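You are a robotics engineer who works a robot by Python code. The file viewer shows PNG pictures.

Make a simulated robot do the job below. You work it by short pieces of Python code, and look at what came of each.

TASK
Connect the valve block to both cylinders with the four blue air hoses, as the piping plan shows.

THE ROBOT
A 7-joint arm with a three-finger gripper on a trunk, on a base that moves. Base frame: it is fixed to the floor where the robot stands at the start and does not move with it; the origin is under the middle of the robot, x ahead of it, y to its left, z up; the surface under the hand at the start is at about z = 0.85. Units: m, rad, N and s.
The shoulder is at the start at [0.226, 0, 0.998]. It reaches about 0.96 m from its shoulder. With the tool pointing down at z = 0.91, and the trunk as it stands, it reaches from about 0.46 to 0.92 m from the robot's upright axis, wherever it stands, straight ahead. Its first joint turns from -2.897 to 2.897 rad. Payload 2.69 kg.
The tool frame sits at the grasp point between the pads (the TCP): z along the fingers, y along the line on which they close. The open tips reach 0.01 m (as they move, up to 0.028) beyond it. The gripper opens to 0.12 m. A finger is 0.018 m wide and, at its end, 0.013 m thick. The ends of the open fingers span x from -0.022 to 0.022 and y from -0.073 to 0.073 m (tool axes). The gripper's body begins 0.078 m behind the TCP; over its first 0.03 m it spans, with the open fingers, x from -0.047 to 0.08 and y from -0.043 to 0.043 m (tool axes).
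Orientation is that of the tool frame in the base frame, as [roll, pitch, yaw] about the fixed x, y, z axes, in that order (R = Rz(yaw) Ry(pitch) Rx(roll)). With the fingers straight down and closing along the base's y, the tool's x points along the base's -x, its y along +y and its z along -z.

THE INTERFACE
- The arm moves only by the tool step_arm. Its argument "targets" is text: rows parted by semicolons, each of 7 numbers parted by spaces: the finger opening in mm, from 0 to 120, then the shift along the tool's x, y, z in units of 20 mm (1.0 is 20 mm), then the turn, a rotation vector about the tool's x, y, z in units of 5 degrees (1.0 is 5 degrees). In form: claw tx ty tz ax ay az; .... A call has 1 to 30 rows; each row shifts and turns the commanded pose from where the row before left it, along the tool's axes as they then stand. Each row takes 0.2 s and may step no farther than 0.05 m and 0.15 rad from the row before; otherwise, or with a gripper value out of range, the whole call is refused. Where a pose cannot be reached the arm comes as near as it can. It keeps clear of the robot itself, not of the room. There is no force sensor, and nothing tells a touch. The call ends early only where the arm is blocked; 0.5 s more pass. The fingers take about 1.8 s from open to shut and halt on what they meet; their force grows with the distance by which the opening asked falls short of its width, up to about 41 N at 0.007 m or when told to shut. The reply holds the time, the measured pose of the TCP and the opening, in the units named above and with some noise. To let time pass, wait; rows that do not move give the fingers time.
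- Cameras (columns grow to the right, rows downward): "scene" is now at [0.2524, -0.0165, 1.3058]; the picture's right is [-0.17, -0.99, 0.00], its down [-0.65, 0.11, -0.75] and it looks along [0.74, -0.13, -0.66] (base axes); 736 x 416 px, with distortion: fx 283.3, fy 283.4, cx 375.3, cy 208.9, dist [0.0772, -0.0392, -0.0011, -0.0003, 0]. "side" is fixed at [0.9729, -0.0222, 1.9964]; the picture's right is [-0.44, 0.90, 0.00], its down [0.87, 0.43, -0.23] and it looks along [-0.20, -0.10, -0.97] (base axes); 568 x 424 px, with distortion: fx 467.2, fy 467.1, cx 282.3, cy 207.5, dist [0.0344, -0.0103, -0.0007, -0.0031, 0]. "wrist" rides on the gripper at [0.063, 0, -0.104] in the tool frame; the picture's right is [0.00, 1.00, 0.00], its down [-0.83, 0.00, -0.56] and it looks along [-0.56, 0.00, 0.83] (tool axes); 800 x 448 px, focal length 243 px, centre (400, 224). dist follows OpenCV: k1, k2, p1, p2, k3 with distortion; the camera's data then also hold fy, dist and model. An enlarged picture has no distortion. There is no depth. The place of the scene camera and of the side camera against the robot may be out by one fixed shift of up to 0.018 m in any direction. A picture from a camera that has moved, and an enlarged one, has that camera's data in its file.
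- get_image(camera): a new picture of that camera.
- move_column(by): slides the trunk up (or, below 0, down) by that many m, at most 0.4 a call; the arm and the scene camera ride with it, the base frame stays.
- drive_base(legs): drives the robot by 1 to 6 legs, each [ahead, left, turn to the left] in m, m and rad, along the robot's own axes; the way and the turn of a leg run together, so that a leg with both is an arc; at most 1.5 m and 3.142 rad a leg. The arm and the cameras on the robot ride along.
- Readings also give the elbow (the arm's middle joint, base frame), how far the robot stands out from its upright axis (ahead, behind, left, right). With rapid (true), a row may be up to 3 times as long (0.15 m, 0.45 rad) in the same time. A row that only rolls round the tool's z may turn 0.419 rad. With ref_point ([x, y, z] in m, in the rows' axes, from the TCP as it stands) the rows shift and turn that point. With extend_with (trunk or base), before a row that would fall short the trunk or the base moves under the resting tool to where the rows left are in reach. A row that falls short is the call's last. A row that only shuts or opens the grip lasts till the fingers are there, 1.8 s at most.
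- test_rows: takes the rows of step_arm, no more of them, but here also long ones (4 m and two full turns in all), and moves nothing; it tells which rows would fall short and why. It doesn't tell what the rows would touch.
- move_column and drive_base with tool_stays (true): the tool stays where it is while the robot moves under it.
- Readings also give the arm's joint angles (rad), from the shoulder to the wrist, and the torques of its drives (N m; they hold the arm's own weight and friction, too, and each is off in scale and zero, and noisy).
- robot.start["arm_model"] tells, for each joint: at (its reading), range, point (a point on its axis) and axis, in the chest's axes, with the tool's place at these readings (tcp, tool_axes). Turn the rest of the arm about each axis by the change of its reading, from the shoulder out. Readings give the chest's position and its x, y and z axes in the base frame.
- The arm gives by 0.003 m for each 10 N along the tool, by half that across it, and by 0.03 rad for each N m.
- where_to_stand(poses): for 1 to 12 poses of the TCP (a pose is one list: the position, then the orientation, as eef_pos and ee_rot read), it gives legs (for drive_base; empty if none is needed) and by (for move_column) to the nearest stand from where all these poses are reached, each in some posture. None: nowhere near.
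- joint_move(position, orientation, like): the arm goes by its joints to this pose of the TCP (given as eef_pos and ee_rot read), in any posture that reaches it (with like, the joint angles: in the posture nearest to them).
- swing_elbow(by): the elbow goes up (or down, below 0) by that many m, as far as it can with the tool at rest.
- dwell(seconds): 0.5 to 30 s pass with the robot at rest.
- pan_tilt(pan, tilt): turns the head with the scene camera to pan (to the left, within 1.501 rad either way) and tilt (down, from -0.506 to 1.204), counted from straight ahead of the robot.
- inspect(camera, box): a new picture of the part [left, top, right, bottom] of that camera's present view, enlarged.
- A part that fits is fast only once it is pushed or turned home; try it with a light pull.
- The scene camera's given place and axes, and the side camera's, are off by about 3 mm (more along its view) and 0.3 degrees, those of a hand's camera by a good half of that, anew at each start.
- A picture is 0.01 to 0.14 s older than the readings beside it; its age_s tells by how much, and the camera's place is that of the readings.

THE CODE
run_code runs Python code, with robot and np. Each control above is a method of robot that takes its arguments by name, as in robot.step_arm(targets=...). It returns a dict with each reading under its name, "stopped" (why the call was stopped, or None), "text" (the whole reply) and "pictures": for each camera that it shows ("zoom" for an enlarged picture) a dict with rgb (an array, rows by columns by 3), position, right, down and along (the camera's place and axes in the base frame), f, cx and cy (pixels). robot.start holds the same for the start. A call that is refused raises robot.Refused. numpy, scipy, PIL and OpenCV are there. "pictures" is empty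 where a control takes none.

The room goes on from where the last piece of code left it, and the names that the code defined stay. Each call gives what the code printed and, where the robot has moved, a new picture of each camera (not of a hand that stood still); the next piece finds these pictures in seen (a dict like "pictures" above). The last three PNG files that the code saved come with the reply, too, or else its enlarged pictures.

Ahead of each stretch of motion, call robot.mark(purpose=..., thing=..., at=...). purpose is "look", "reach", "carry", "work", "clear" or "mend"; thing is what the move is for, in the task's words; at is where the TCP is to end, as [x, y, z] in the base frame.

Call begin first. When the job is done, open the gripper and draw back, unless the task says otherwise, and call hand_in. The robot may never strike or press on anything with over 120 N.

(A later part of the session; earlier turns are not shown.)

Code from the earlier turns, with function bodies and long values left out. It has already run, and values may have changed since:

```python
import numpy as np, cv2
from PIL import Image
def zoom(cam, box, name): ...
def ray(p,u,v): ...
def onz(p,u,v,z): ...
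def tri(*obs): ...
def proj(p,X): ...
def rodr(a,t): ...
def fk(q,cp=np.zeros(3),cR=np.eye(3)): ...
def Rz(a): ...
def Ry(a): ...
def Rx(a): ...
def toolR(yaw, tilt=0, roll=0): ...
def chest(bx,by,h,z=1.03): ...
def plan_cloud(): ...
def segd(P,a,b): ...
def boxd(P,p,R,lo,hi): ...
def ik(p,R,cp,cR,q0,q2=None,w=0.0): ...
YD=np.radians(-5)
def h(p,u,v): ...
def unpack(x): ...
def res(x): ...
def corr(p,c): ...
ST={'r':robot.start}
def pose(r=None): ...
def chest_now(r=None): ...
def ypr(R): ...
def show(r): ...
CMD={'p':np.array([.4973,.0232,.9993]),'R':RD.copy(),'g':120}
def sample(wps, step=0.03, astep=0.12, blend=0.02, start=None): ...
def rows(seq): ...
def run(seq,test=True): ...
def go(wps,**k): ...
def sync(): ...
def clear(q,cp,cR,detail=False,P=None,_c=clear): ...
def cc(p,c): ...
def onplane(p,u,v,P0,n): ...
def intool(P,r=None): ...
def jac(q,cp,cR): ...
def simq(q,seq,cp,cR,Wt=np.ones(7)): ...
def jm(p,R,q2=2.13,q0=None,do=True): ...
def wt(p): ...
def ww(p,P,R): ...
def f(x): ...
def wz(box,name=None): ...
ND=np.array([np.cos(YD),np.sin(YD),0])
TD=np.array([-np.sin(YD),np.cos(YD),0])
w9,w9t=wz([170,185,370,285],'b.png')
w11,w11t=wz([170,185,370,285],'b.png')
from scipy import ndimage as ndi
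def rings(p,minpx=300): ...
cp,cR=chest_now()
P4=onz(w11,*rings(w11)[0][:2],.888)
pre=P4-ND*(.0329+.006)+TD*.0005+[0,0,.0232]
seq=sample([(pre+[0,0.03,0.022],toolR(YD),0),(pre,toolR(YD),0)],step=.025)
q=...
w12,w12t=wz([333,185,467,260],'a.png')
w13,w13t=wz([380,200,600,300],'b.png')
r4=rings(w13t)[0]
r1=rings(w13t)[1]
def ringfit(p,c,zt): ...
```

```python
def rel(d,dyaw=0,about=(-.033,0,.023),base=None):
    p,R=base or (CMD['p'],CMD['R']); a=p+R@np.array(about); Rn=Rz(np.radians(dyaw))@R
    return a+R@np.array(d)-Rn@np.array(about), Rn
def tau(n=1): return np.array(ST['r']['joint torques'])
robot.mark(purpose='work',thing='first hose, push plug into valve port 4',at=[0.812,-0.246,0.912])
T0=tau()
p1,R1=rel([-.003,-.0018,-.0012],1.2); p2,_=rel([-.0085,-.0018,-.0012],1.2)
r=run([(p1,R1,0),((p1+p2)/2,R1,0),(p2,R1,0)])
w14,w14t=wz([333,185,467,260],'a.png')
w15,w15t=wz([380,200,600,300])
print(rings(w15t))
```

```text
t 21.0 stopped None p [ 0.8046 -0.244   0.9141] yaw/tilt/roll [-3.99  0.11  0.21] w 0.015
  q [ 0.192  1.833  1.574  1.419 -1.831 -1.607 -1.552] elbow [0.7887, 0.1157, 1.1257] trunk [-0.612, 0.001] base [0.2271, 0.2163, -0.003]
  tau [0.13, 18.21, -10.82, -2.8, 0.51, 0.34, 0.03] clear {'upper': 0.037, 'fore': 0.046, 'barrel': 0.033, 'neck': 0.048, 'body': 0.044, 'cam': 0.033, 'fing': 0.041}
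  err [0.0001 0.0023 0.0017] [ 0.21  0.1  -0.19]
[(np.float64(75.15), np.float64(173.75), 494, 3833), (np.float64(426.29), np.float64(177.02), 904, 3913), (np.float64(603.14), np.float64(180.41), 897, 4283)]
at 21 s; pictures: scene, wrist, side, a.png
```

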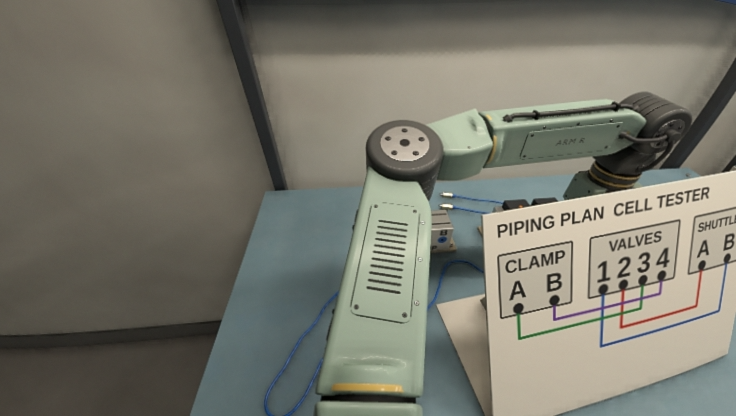

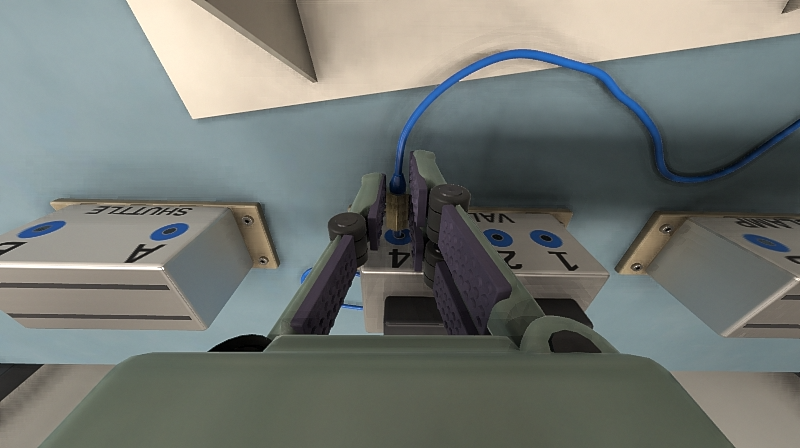

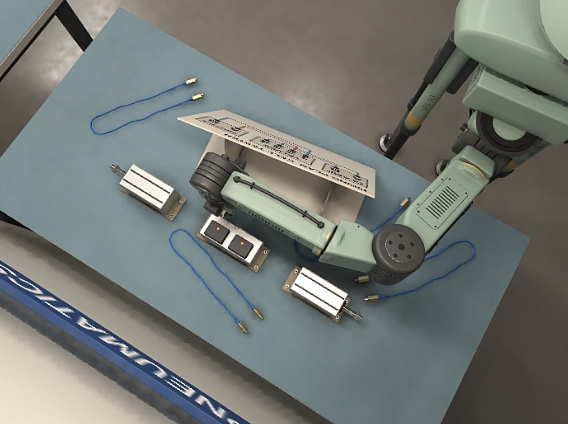

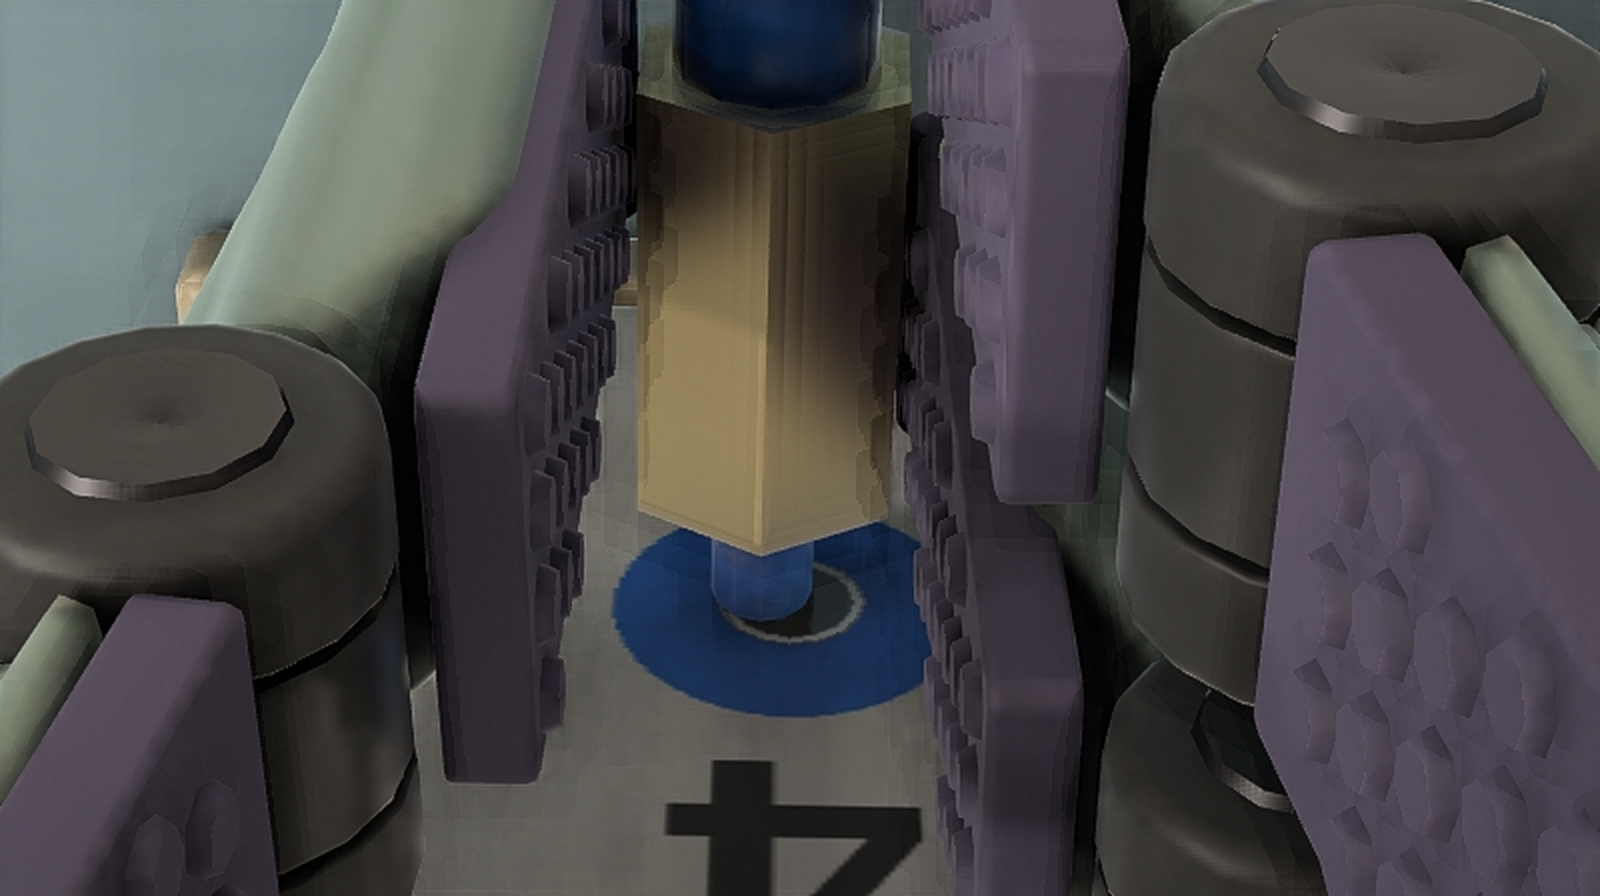

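```python
rr=rings(w15t)
for zt in (.021,.022,.023,.024):
    a=onz(*h(w14t,793,600),zt); b=onz(w15t,*rr[2][:2],zt); c=onz(w15t,*rr[1][:2],zt); print(zt,a,b,c,np.linalg.norm(a-b),np.linalg.norm(c-b))
print(np.array(ST['r']['joint torques'])-T0)
im=Image.fromarray(w14['rgb'][220:380,290:480]).resize((1330,1120),Image.BICUBIC); im.save('a.png')
```

```text
0.021 [-0.0297  0.0011  0.021 ] [-0.0316  0.0951  0.021 ] [-0.031   0.0637  0.021 ] 0.09402503568707055 0.031369567895894575
0.022 [-0.0304  0.0011  0.022 ] [-0.0323  0.0959  0.022 ] [-0.0317  0.0642  0.022 ] 0.09477854896592137 0.031620962492968016
0.023 [-0.0312  0.0011  0.023 ] [-0.0331  0.0966  0.023 ] [-0.0324  0.0647  0.023 ] 0.09553206224477223 0.0318723570900415
0.024 [-0.0319  0.0011  0.024 ] [-0.0338  0.0974  0.024 ] [-0.0332  0.0652  0.024 ] 0.09628557552362306 0.032123751687114954
[ 0.64 -0.08  0.38 -1.16  0.41  0.18  0.15]
at 21 s; pictures: a.png
```

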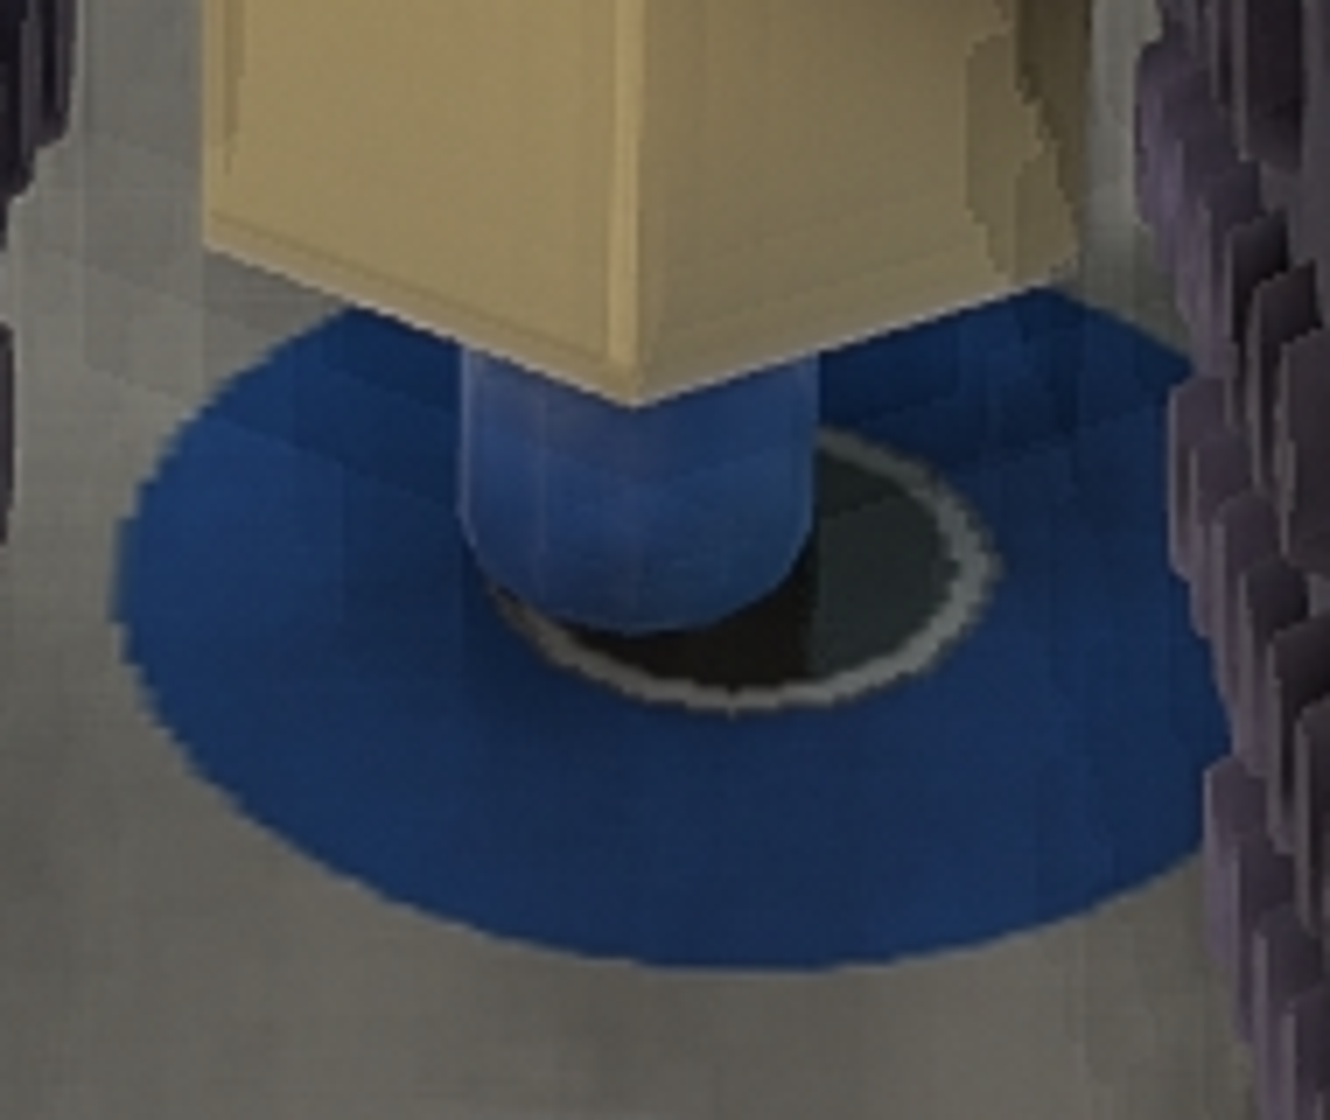

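```python
T1=tau(); B=(CMD['p'].copy(),CMD['R'].copy())
seq=[(*rel([-d,.0014,-.0003],base=B),0) for d in (.001,.004,.007,.010)]
r=run(seq)
def force(dt,r=None):
    r=r or ST['r']; J,p,R=jac(np.array(r['joint angles']),*chest_now(r))
    sg=np.array([.4,.5,.4,.4,.15,.12,.06]); P=p+R@np.array([-.028,0,.023])
    Jp=J[:3]+np.cross(J[3:].T,P-p).T
    return (R.T@np.linalg.lstsq(Jp.T/sg[:,None],dt/sg,rcond=None)[0]).round(1)
print('force by arm (tool axes)',force(tau()-T0))
w16,w16t=wz([333,185,467,260],'a.png')
w17,w17t=wz([380,200,600,300]); rr=rings(w17t); print([onz(w17t,*x[:2],.0236) for x in rr])
```

```text
t 22.1 stopped None p [ 0.8078 -0.2434  0.9154] yaw/tilt/roll [-3.99  0.74  0.32] w 0.015
  q [ 0.194  1.838  1.588  1.396 -1.85  -1.607 -1.527] elbow [0.7871, 0.1163, 1.1321] trunk [-0.612, 0.001] base [0.227, 0.2163, -0.003]
  tau [-3.03, 19.7, -10.71, -6.38, 2.93, 1.46, 0.12] clear {'upper': 0.038, 'fore': 0.048, 'barrel': 0.04, 'neck': 0.056, 'body': 0.051, 'cam': 0.039, 'fing': 0.045}
  err [-0.0067  0.0022  0.0027] [ 0.37  0.72 -0.19]
force by arm (tool axes) [-11.4  -4.9   0.1]
[array([-0.0281,  0.0634,  0.0236]), array([-0.0286,  0.0951,  0.0236])]
at 22 s; pictures: scene, wrist, side, a.png
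```

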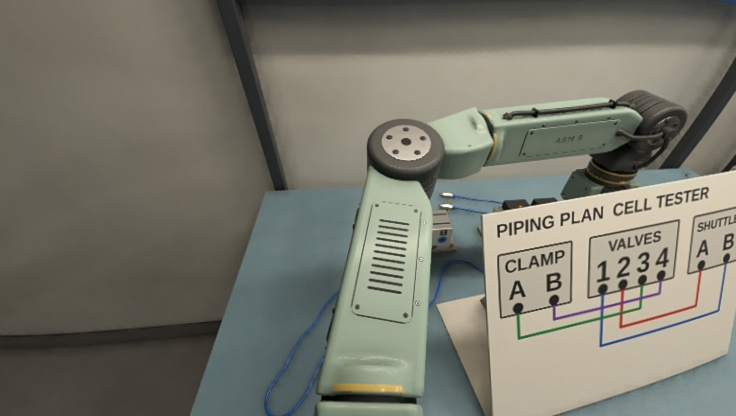

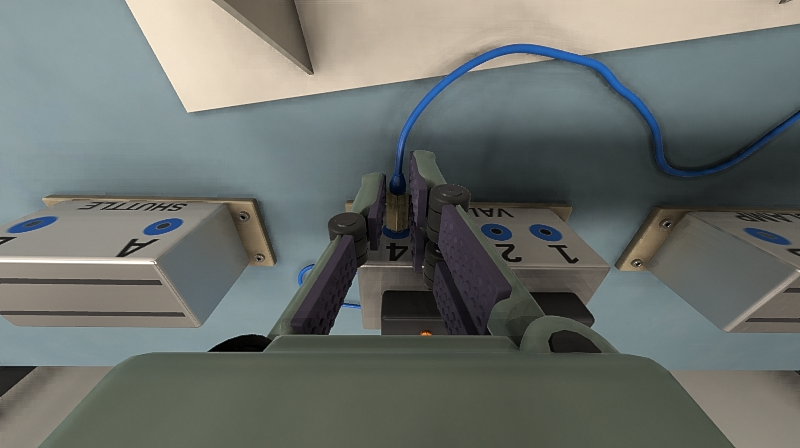

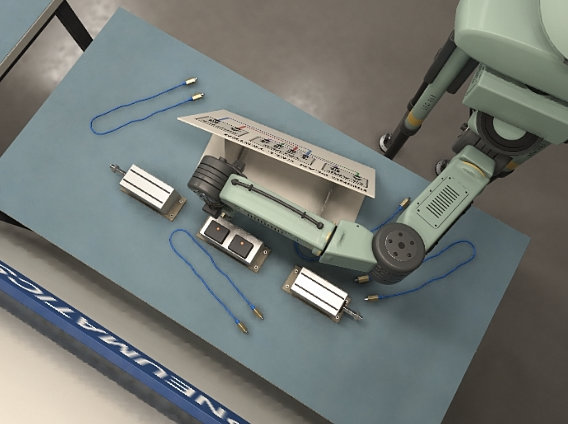

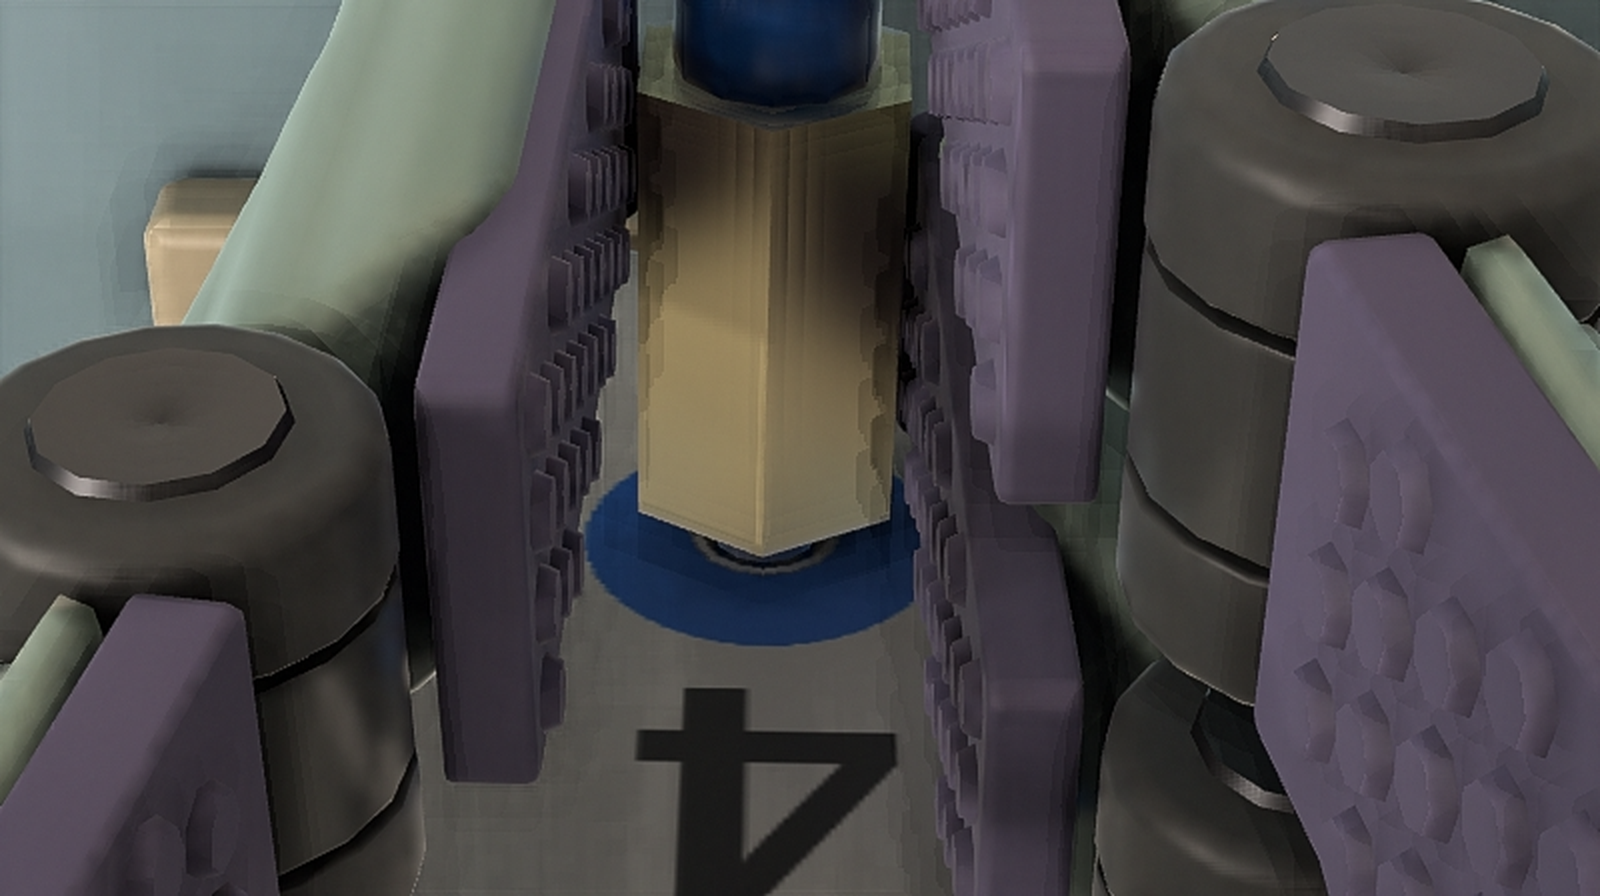

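```python
seq=[(*rel([-d,.0022,-.0003],base=B),0) for d in (.0125,.015)]
r=run(seq)
print('force by arm (tool axes)',force(tau()-T0))
w16,w16t=wz([333,185,467,260],'a.png')
w17,w17t=wz([380,200,600,300]); rr=rings(w17t); print([onz(w17t,*x[:2],.0236) for x in rr])
```

```text
t 22.8 stopped None p [ 0.8121 -0.2433  0.9158] yaw/tilt/roll [-4.05  0.8   0.38] w 0.015
  q [ 0.197  1.834  1.588  1.379 -1.848 -1.611 -1.515] elbow [0.7858, 0.1143, 1.1257] trunk [-0.612, 0.001] base [0.227, 0.2163, -0.003]
  tau [-4.0, 20.51, -10.16, -7.36, 3.72, 1.57, 0.21] clear {'upper': 0.037, 'fore': 0.048, 'barrel': 0.044, 'neck': 0.061, 'body': 0.055, 'cam': 0.043, 'fing': 0.049}
  err [-0.0075  0.0018  0.0031] [ 0.43  0.77 -0.25]
force by arm (tool axes) [-14.5  -5.2  -0. ]
[array([-0.0241,  0.0634,  0.0236]), array([-0.0246,  0.0952,  0.0236])]
at 23 s; pictures: scene, wrist, side, a.png
```

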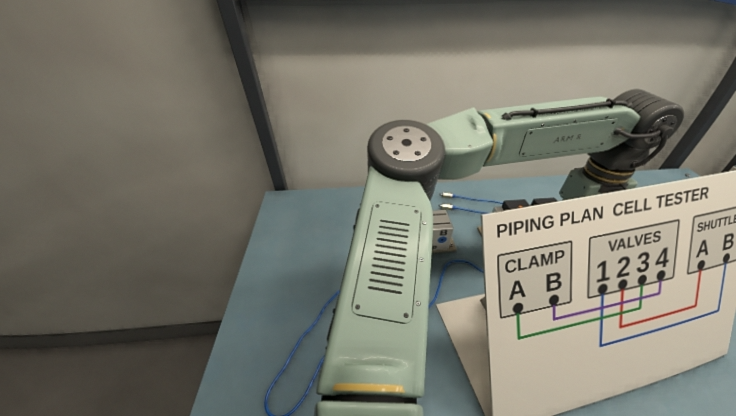

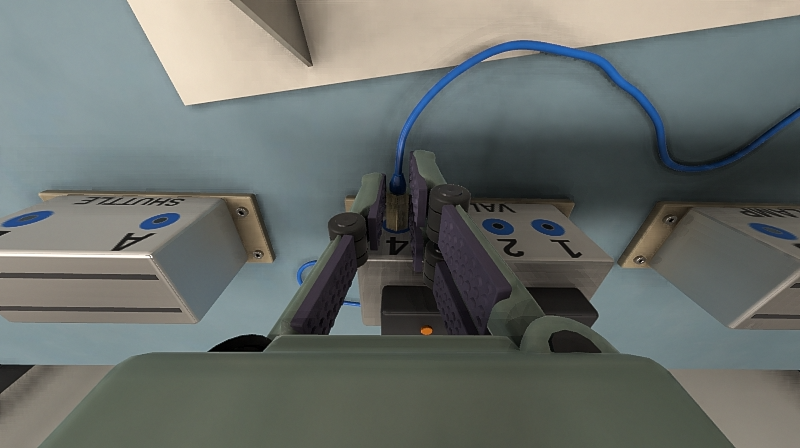

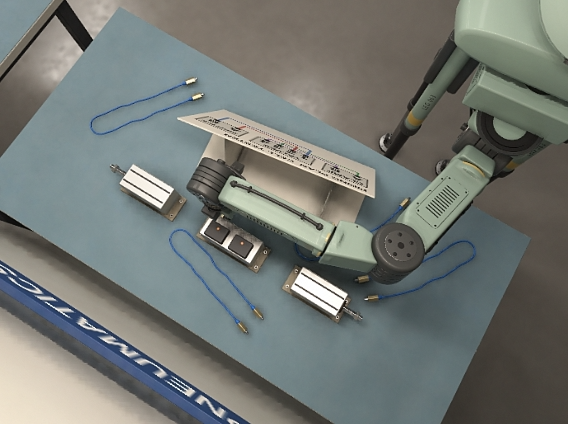

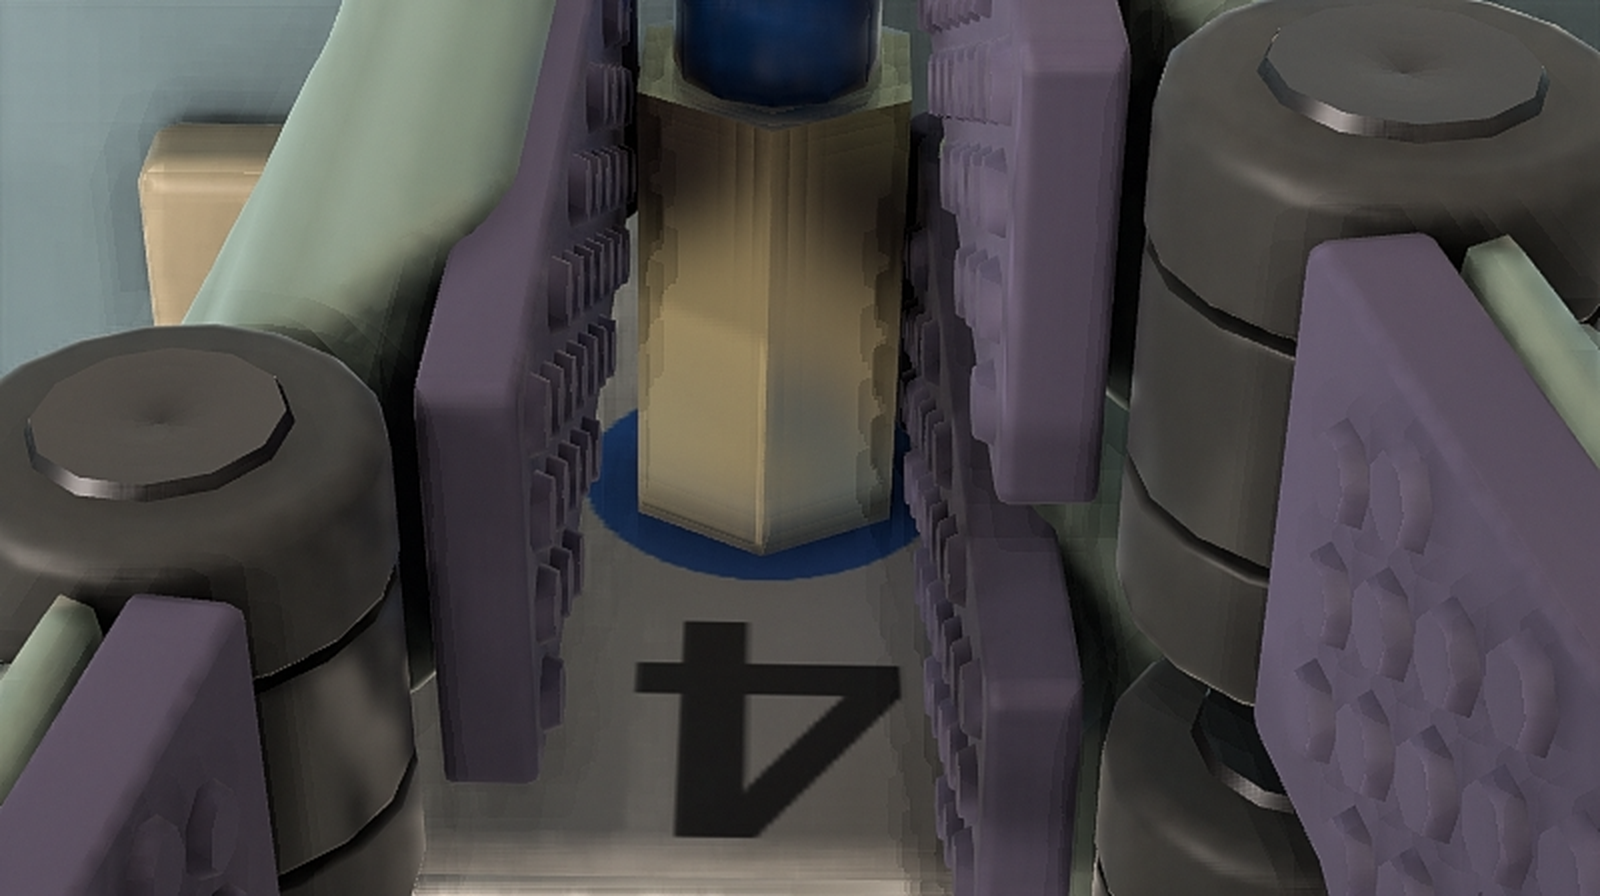

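```python
r=run([(*rel([-.0175,.0024,-.0003],base=B),0)])
print('force by arm (tool axes)',force(tau()-T0))
w17,w17t=wz([380,200,600,300]); rr=rings(w17t); print([onz(w17t,*x[:2],.0236) for x in rr])
r=run([(*rel([-.011,.0016,-.0003],base=B),0),(*rel([-.0045,.001,-.0003],base=B),0)])
print('force by arm (tool axes)',force(tau()-T0))
w16,w16t=wz([333,185,467,260],'a.png')
w17,w17t=wz([380,200,600,300]); rr=rings(w17t); print([onz(w17t,*x[:2],.0236) for x in rr])
```

```text
t 23.4 stopped None p [ 0.8122 -0.2433  0.9158] yaw/tilt/roll [-4.22  1.03  0.43] w 0.015
  q [ 0.197  1.833  1.587  1.375 -1.85  -1.614 -1.508] elbow [0.7858, 0.1143, 1.1257] trunk [-0.612, 0.001] base [0.227, 0.2163, -0.003]
  tau [-6.57, 21.17, -9.67, -8.65, 4.85, 1.65, 0.17] clear {'upper': 0.037, 'fore': 0.048, 'barrel': 0.045, 'neck': 0.062, 'body': 0.055, 'cam': 0.043, 'fing': 0.05}
  err [-0.0099  0.0018  0.0031] [ 0.51  1.   -0.42]
force by arm (tool axes) [-19.1  -4.9  -0.3]
[array([-0.0239,  0.0635,  0.0236]), array([-0.0243,  0.0953,  0.0236])]
t 24.1 stopped None p [ 0.8125 -0.2432  0.9147] yaw/tilt/roll [-3.93 -0.29  0.03] w 0.015
  q [ 0.19   1.836  1.583  1.405 -1.829 -1.602 -1.534] elbow [0.7851, 0.1186, 1.1267] trunk [-0.612, 0.001] base [0.2275, 0.2162, -0.003]
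  tau [1.7, 17.43, -10.75, -0.55, -0.68, 0.44, -0.05] clear {'upper': 0.039, 'fore': 0.049, 'barrel': 0.04, 'neck': 0.056, 'body': 0.053, 'cam': 0.041, 'fing': 0.049}
  err [0.0035 0.0024 0.002 ] [ 0.01 -0.29 -0.13]
force by arm (tool axes) [ 2.9 -1.3  2. ]
[array([-0.0246,  0.0637,  0.0236]), array([-0.0253,  0.0957,  0.0236])]
at 24 s; pictures: scene, wrist, side, a.png
```

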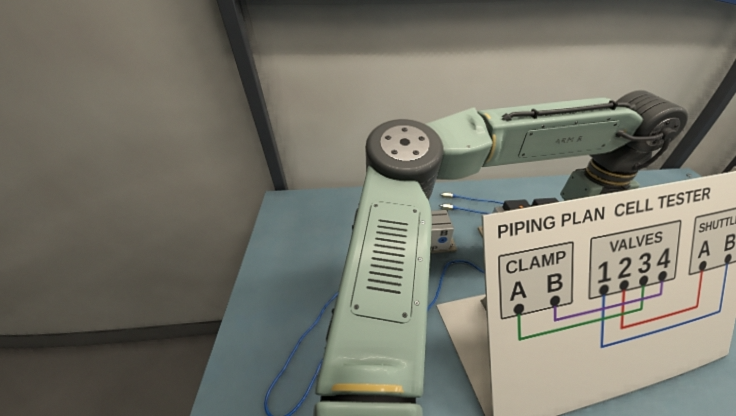

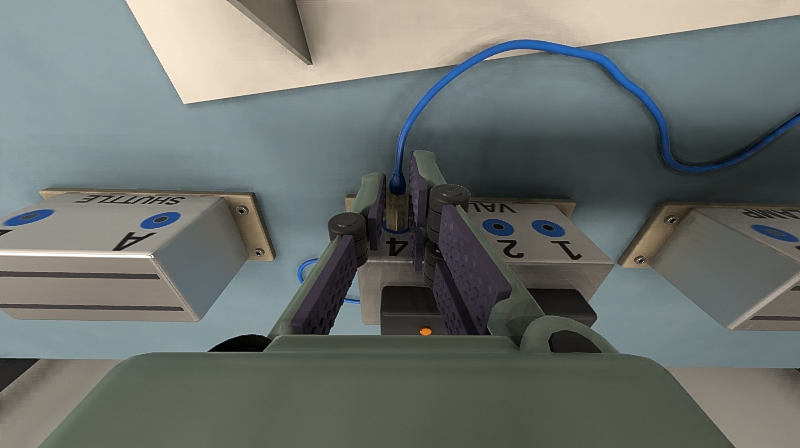

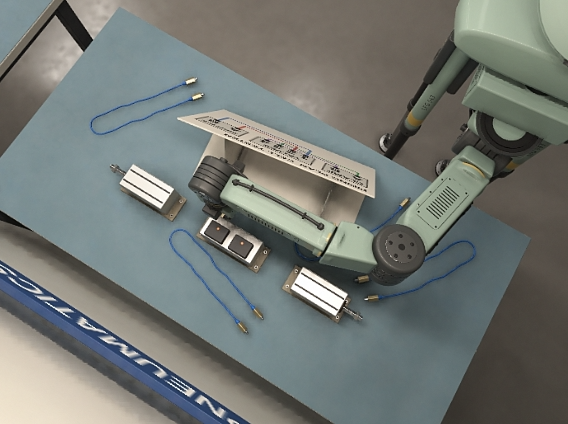

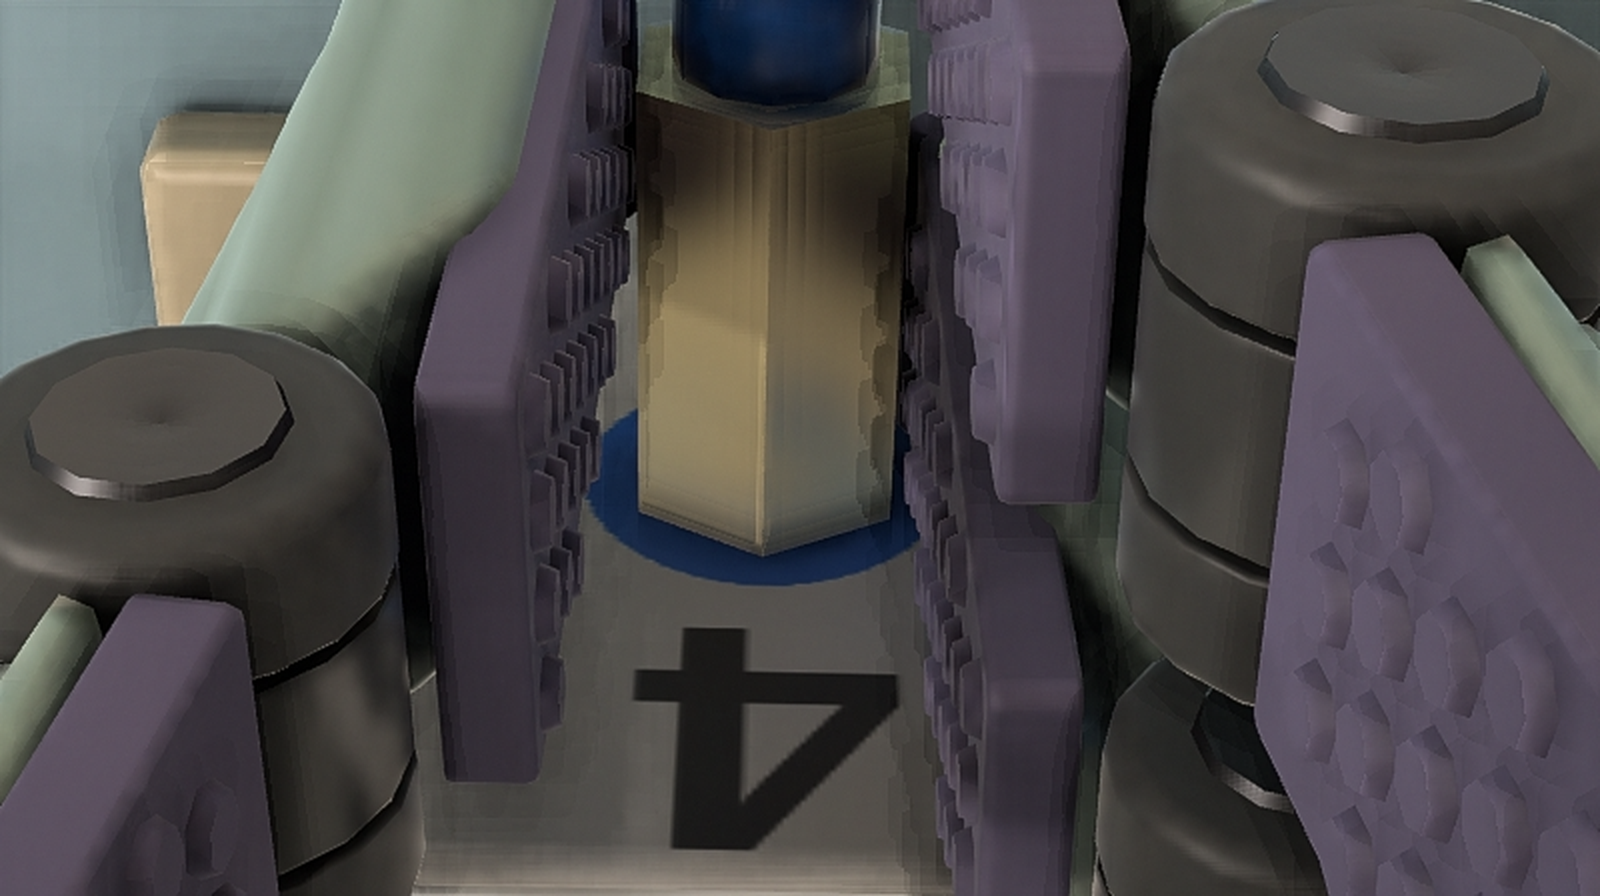

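```python
r=run([(*rel([-.002,.0008,-.0003],base=B),0)])
print('force by arm (tool axes)',force(tau()-T0))
w16,w16t=wz([333,185,467,260],'a.png')
w17,w17t=wz([380,200,600,300]); rr=rings(w17t); print([onz(w17t,*x[:2],.0236) for x in rr])
z11=zoom('side',[320,170,530,330],'b.png')
```

```text
t 24.7 stopped None p [ 0.8111 -0.2425  0.9142] yaw/tilt/roll [-3.7  -0.57  0.09] w 0.015
  q [ 0.19   1.838  1.583  1.412 -1.826 -1.602 -1.545] elbow [0.788, 0.1182, 1.1301] trunk [-0.612, 0.001] base [0.2272, 0.2163, -0.003]
  tau [3.92, 17.48, -12.35, 1.3, -2.25, 0.57, -0.02] clear {'upper': 0.039, 'fore': 0.048, 'barrel': 0.037, 'neck': 0.054, 'body': 0.051, 'cam': 0.039, 'fing': 0.048}
  err [0.0046 0.0032 0.0015] [ 0.05 -0.58  0.1 ]
force by arm (tool axes) [ 8.7 -1.7  0.1]
[array([-0.0255,  0.0637,  0.0236]), array([-0.0263,  0.0956,  0.0236])]
at 25 s; pictures: scene, wrist, side, a.png, b.png
```

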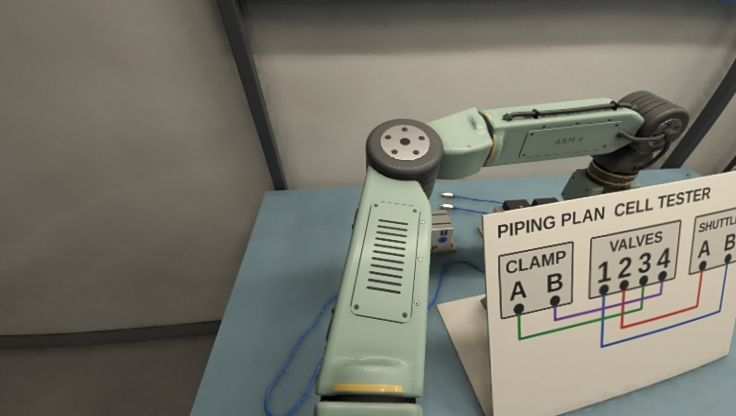

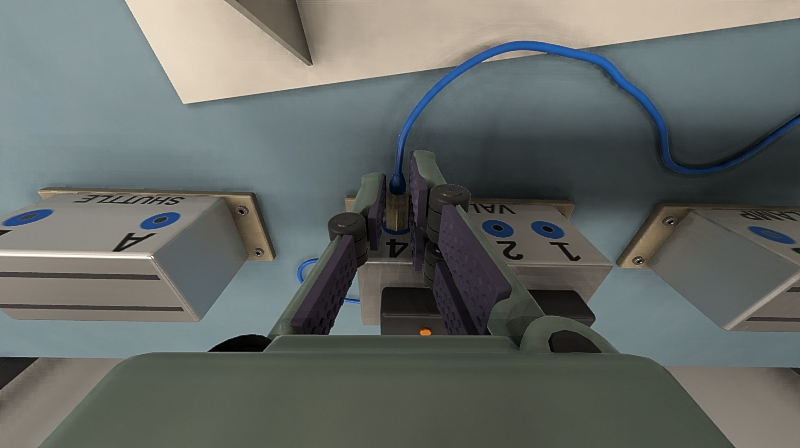

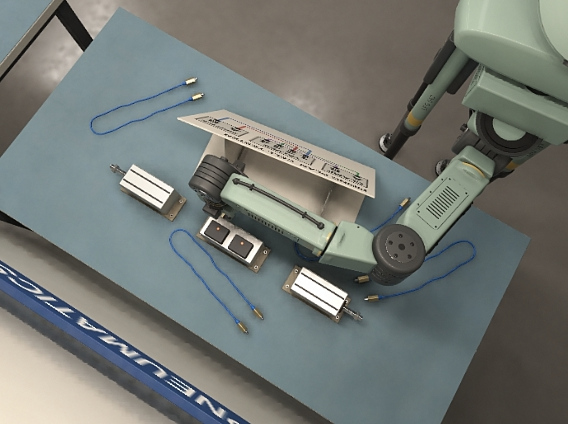

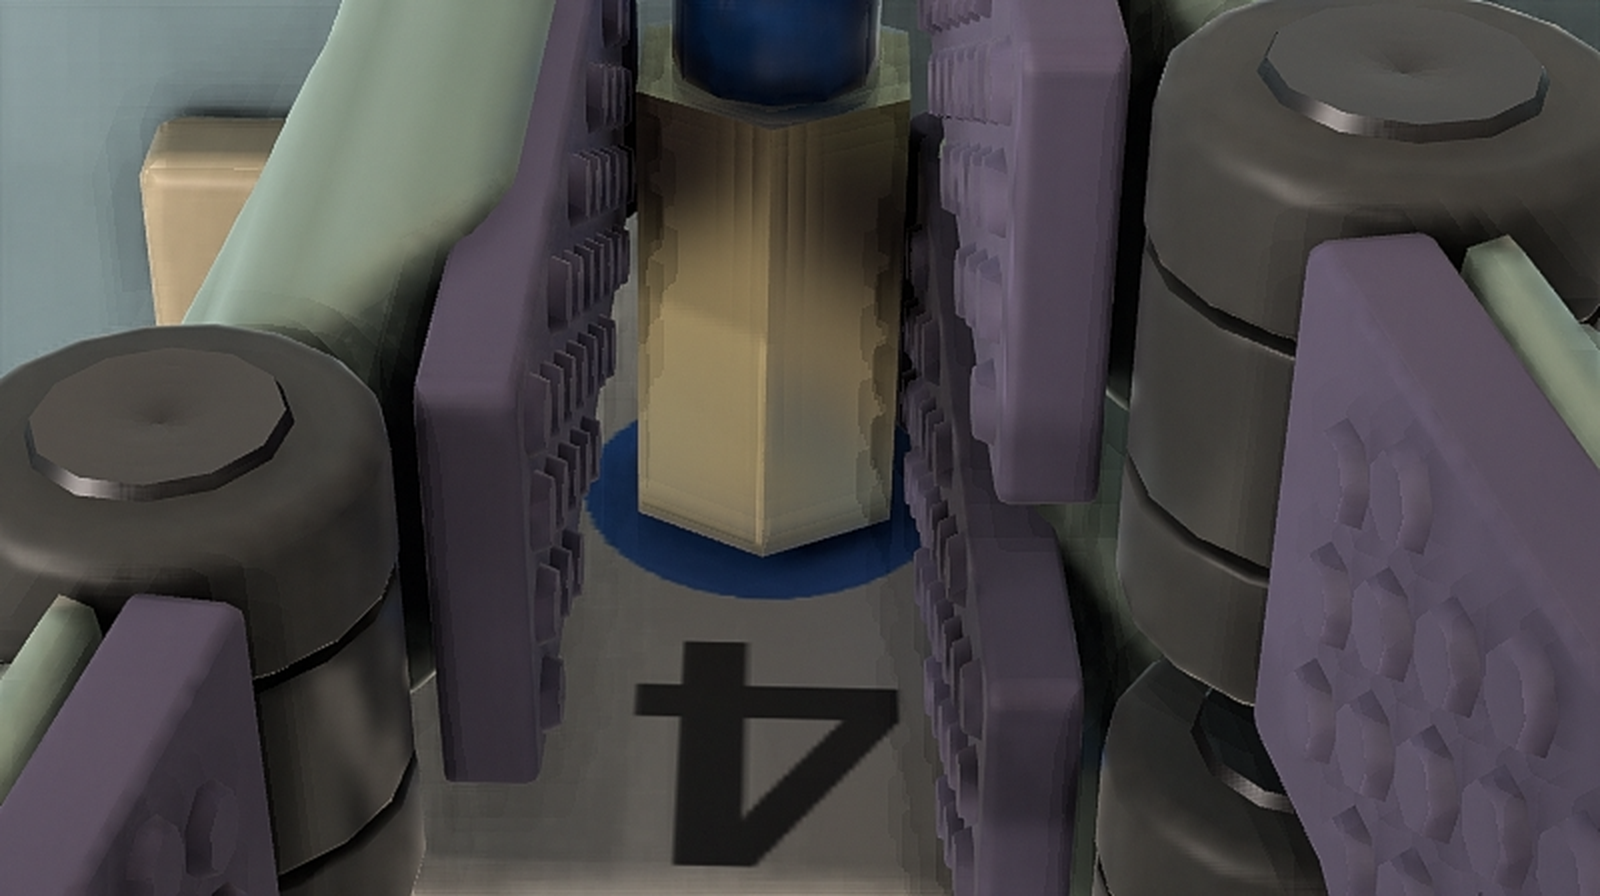

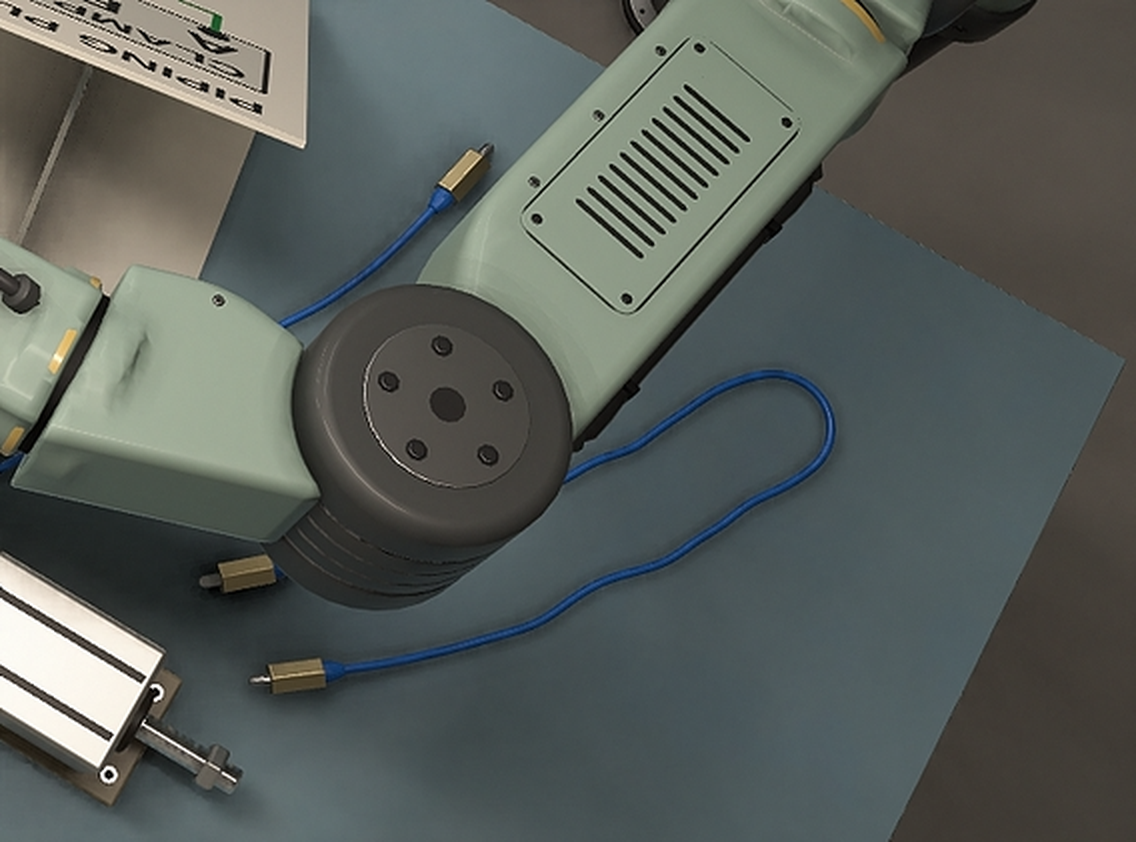

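```python
r=run([(*rel([-.0078,.0012,-.0003],base=B),0)])
print('force by arm (tool axes)',force(tau()-T0))
w16,w16t=wz([333,185,467,260],'a.png')
w17,w17t=wz([380,200,600,300]); rr=rings(w17t); print([onz(w17t,*x[:2],.0236) for x in rr])
```

```text
t 25.2 stopped None p [ 0.8113 -0.2425  0.9145] yaw/tilt/roll [-3.93  0.11  0.44] w 0.015
  q [ 0.194  1.833  1.581  1.396 -1.833 -1.611 -1.531] elbow [0.7876, 0.1144, 1.1287] trunk [-0.612, 0.001] base [0.2269, 0.2164, -0.003]
  tau [0.26, 18.51, -11.36, -3.21, 0.92, 1.31, 0.1] clear {'upper': 0.037, 'fore': 0.047, 'barrel': 0.04, 'neck': 0.056, 'body': 0.052, 'cam': 0.04, 'fing': 0.048}
  err [-0.001   0.0031  0.0018] [ 0.44  0.09 -0.13]
force by arm (tool axes) [-3.5 -4.6  0.9]
[array([-0.0252,  0.0636,  0.0236]), array([-0.0258,  0.0954,  0.0236])]
at 25 s; pictures: scene, wrist, side, a.png
```

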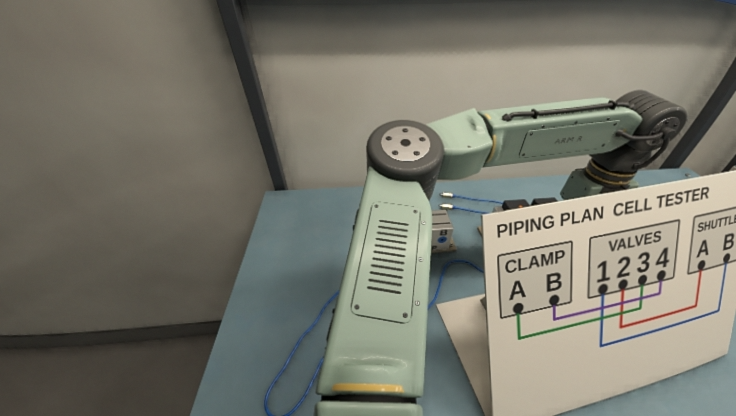

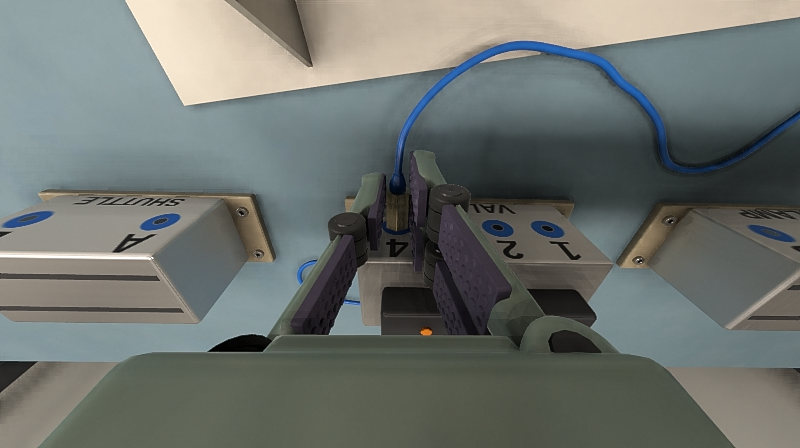

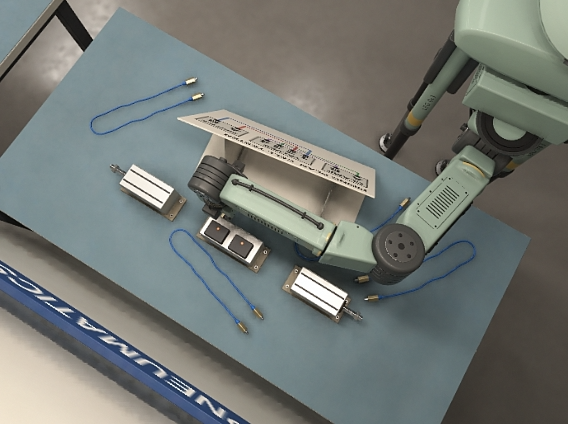

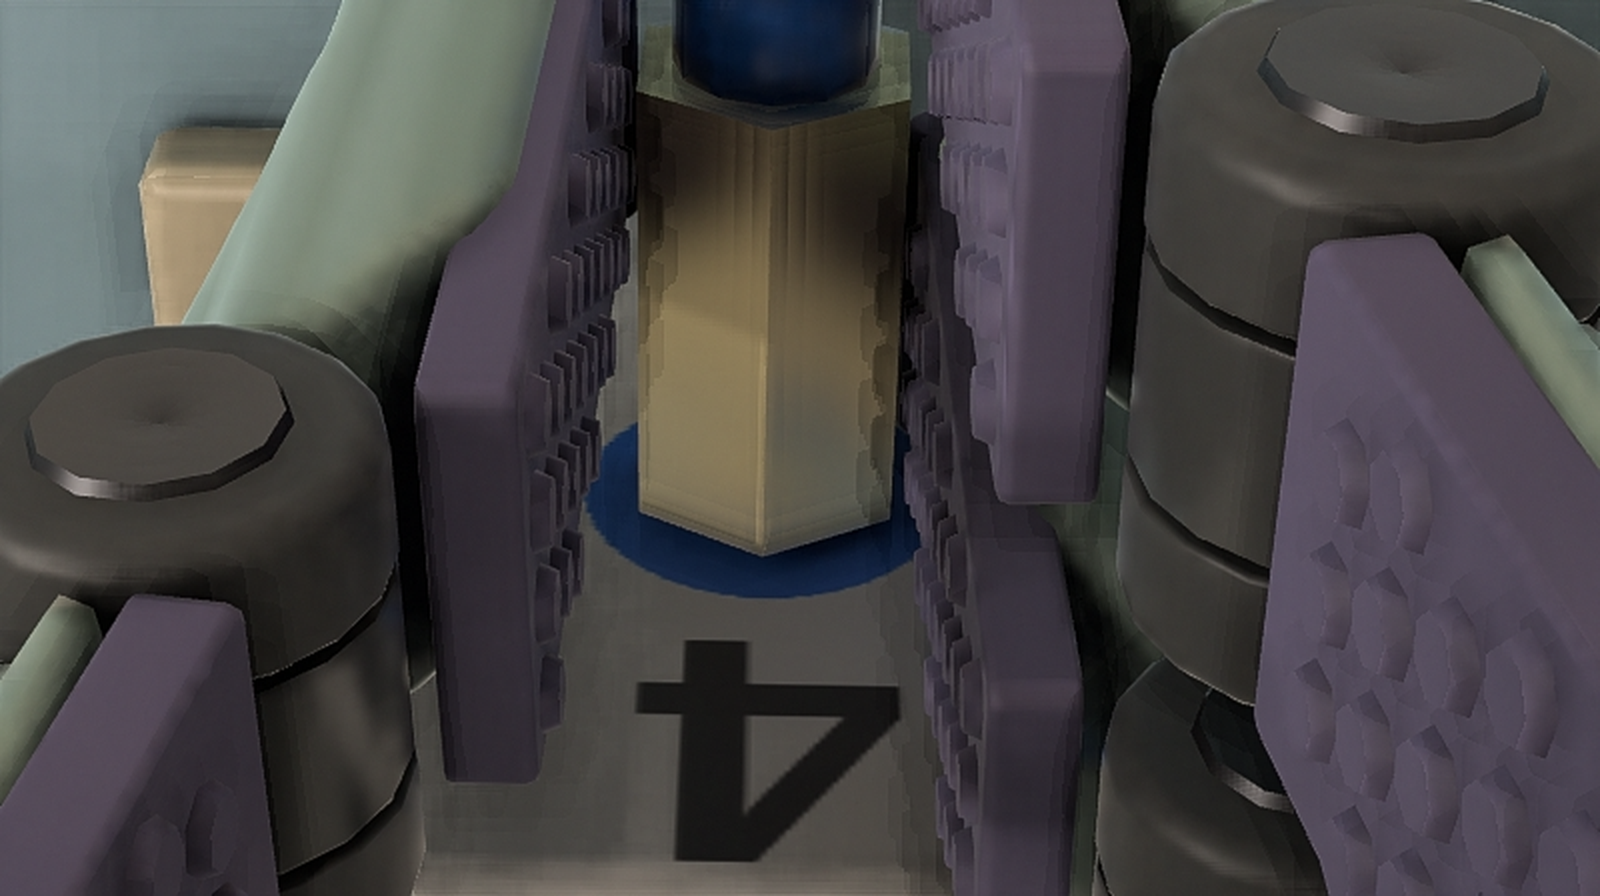

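```python
def relt(d,tilt=0,base=None,about=(-.024,0,.0236)):
    p,R=base or (CMD['p'],CMD['R']); a=p+R@np.array(about); Rn=R@Ry(np.radians(tilt))   # tool y = base y: +tilt leans the wrist toward the port
    return a+R@np.array(d)-Rn@np.array(about), Rn
print(ypr(relt([0,0,0],-1.5,base=B)[1]))
r=run([(*relt([-.014,.002,-.0003],-.5,base=B),0),(*relt([-.020,.0025,-.0003],-1.1,base=B),0),(*relt([-.0245,.003,-.0003],-1.6,base=B),0)])
print('force by arm (tool axes)',force(tau()-T0))
w16,w16t=wz([333,185,467,260],'a.png')
w17,w17t=wz([380,200,600,300]); rr=rings(w17t); print([onz(w17t,*x[:2],.0236) for x in rr])
```

```text
[-3.8 -1.5  0. ]
t 26.5 stopped None p [ 0.813  -0.2426  0.9137] yaw/tilt/roll [-4.05  0.11  0.44] w 0.015
  q [ 0.195  1.834  1.593  1.382 -1.838 -1.606 -1.513] elbow [0.7885, 0.1133, 1.1293] trunk [-0.612, 0.001] base [0.227, 0.2163, -0.003]
  tau [-11.46, 22.89, -7.57, -13.45, 8.56, 2.29, 0.31] clear {'upper': 0.037, 'fore': 0.048, 'barrel': 0.044, 'neck': 0.061, 'body': 0.056, 'cam': 0.043, 'fing': 0.052}
  err [-0.0155  0.0023  0.0017] [ 0.55  1.68 -0.24]
force by arm (tool axes) [-33.4  -7.    1.3]
[array([-0.0223,  0.0635,  0.0236]), array([-0.0228,  0.0953,  0.0236])]
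at 26 s; pictures: scene, wrist, side, a.png
```

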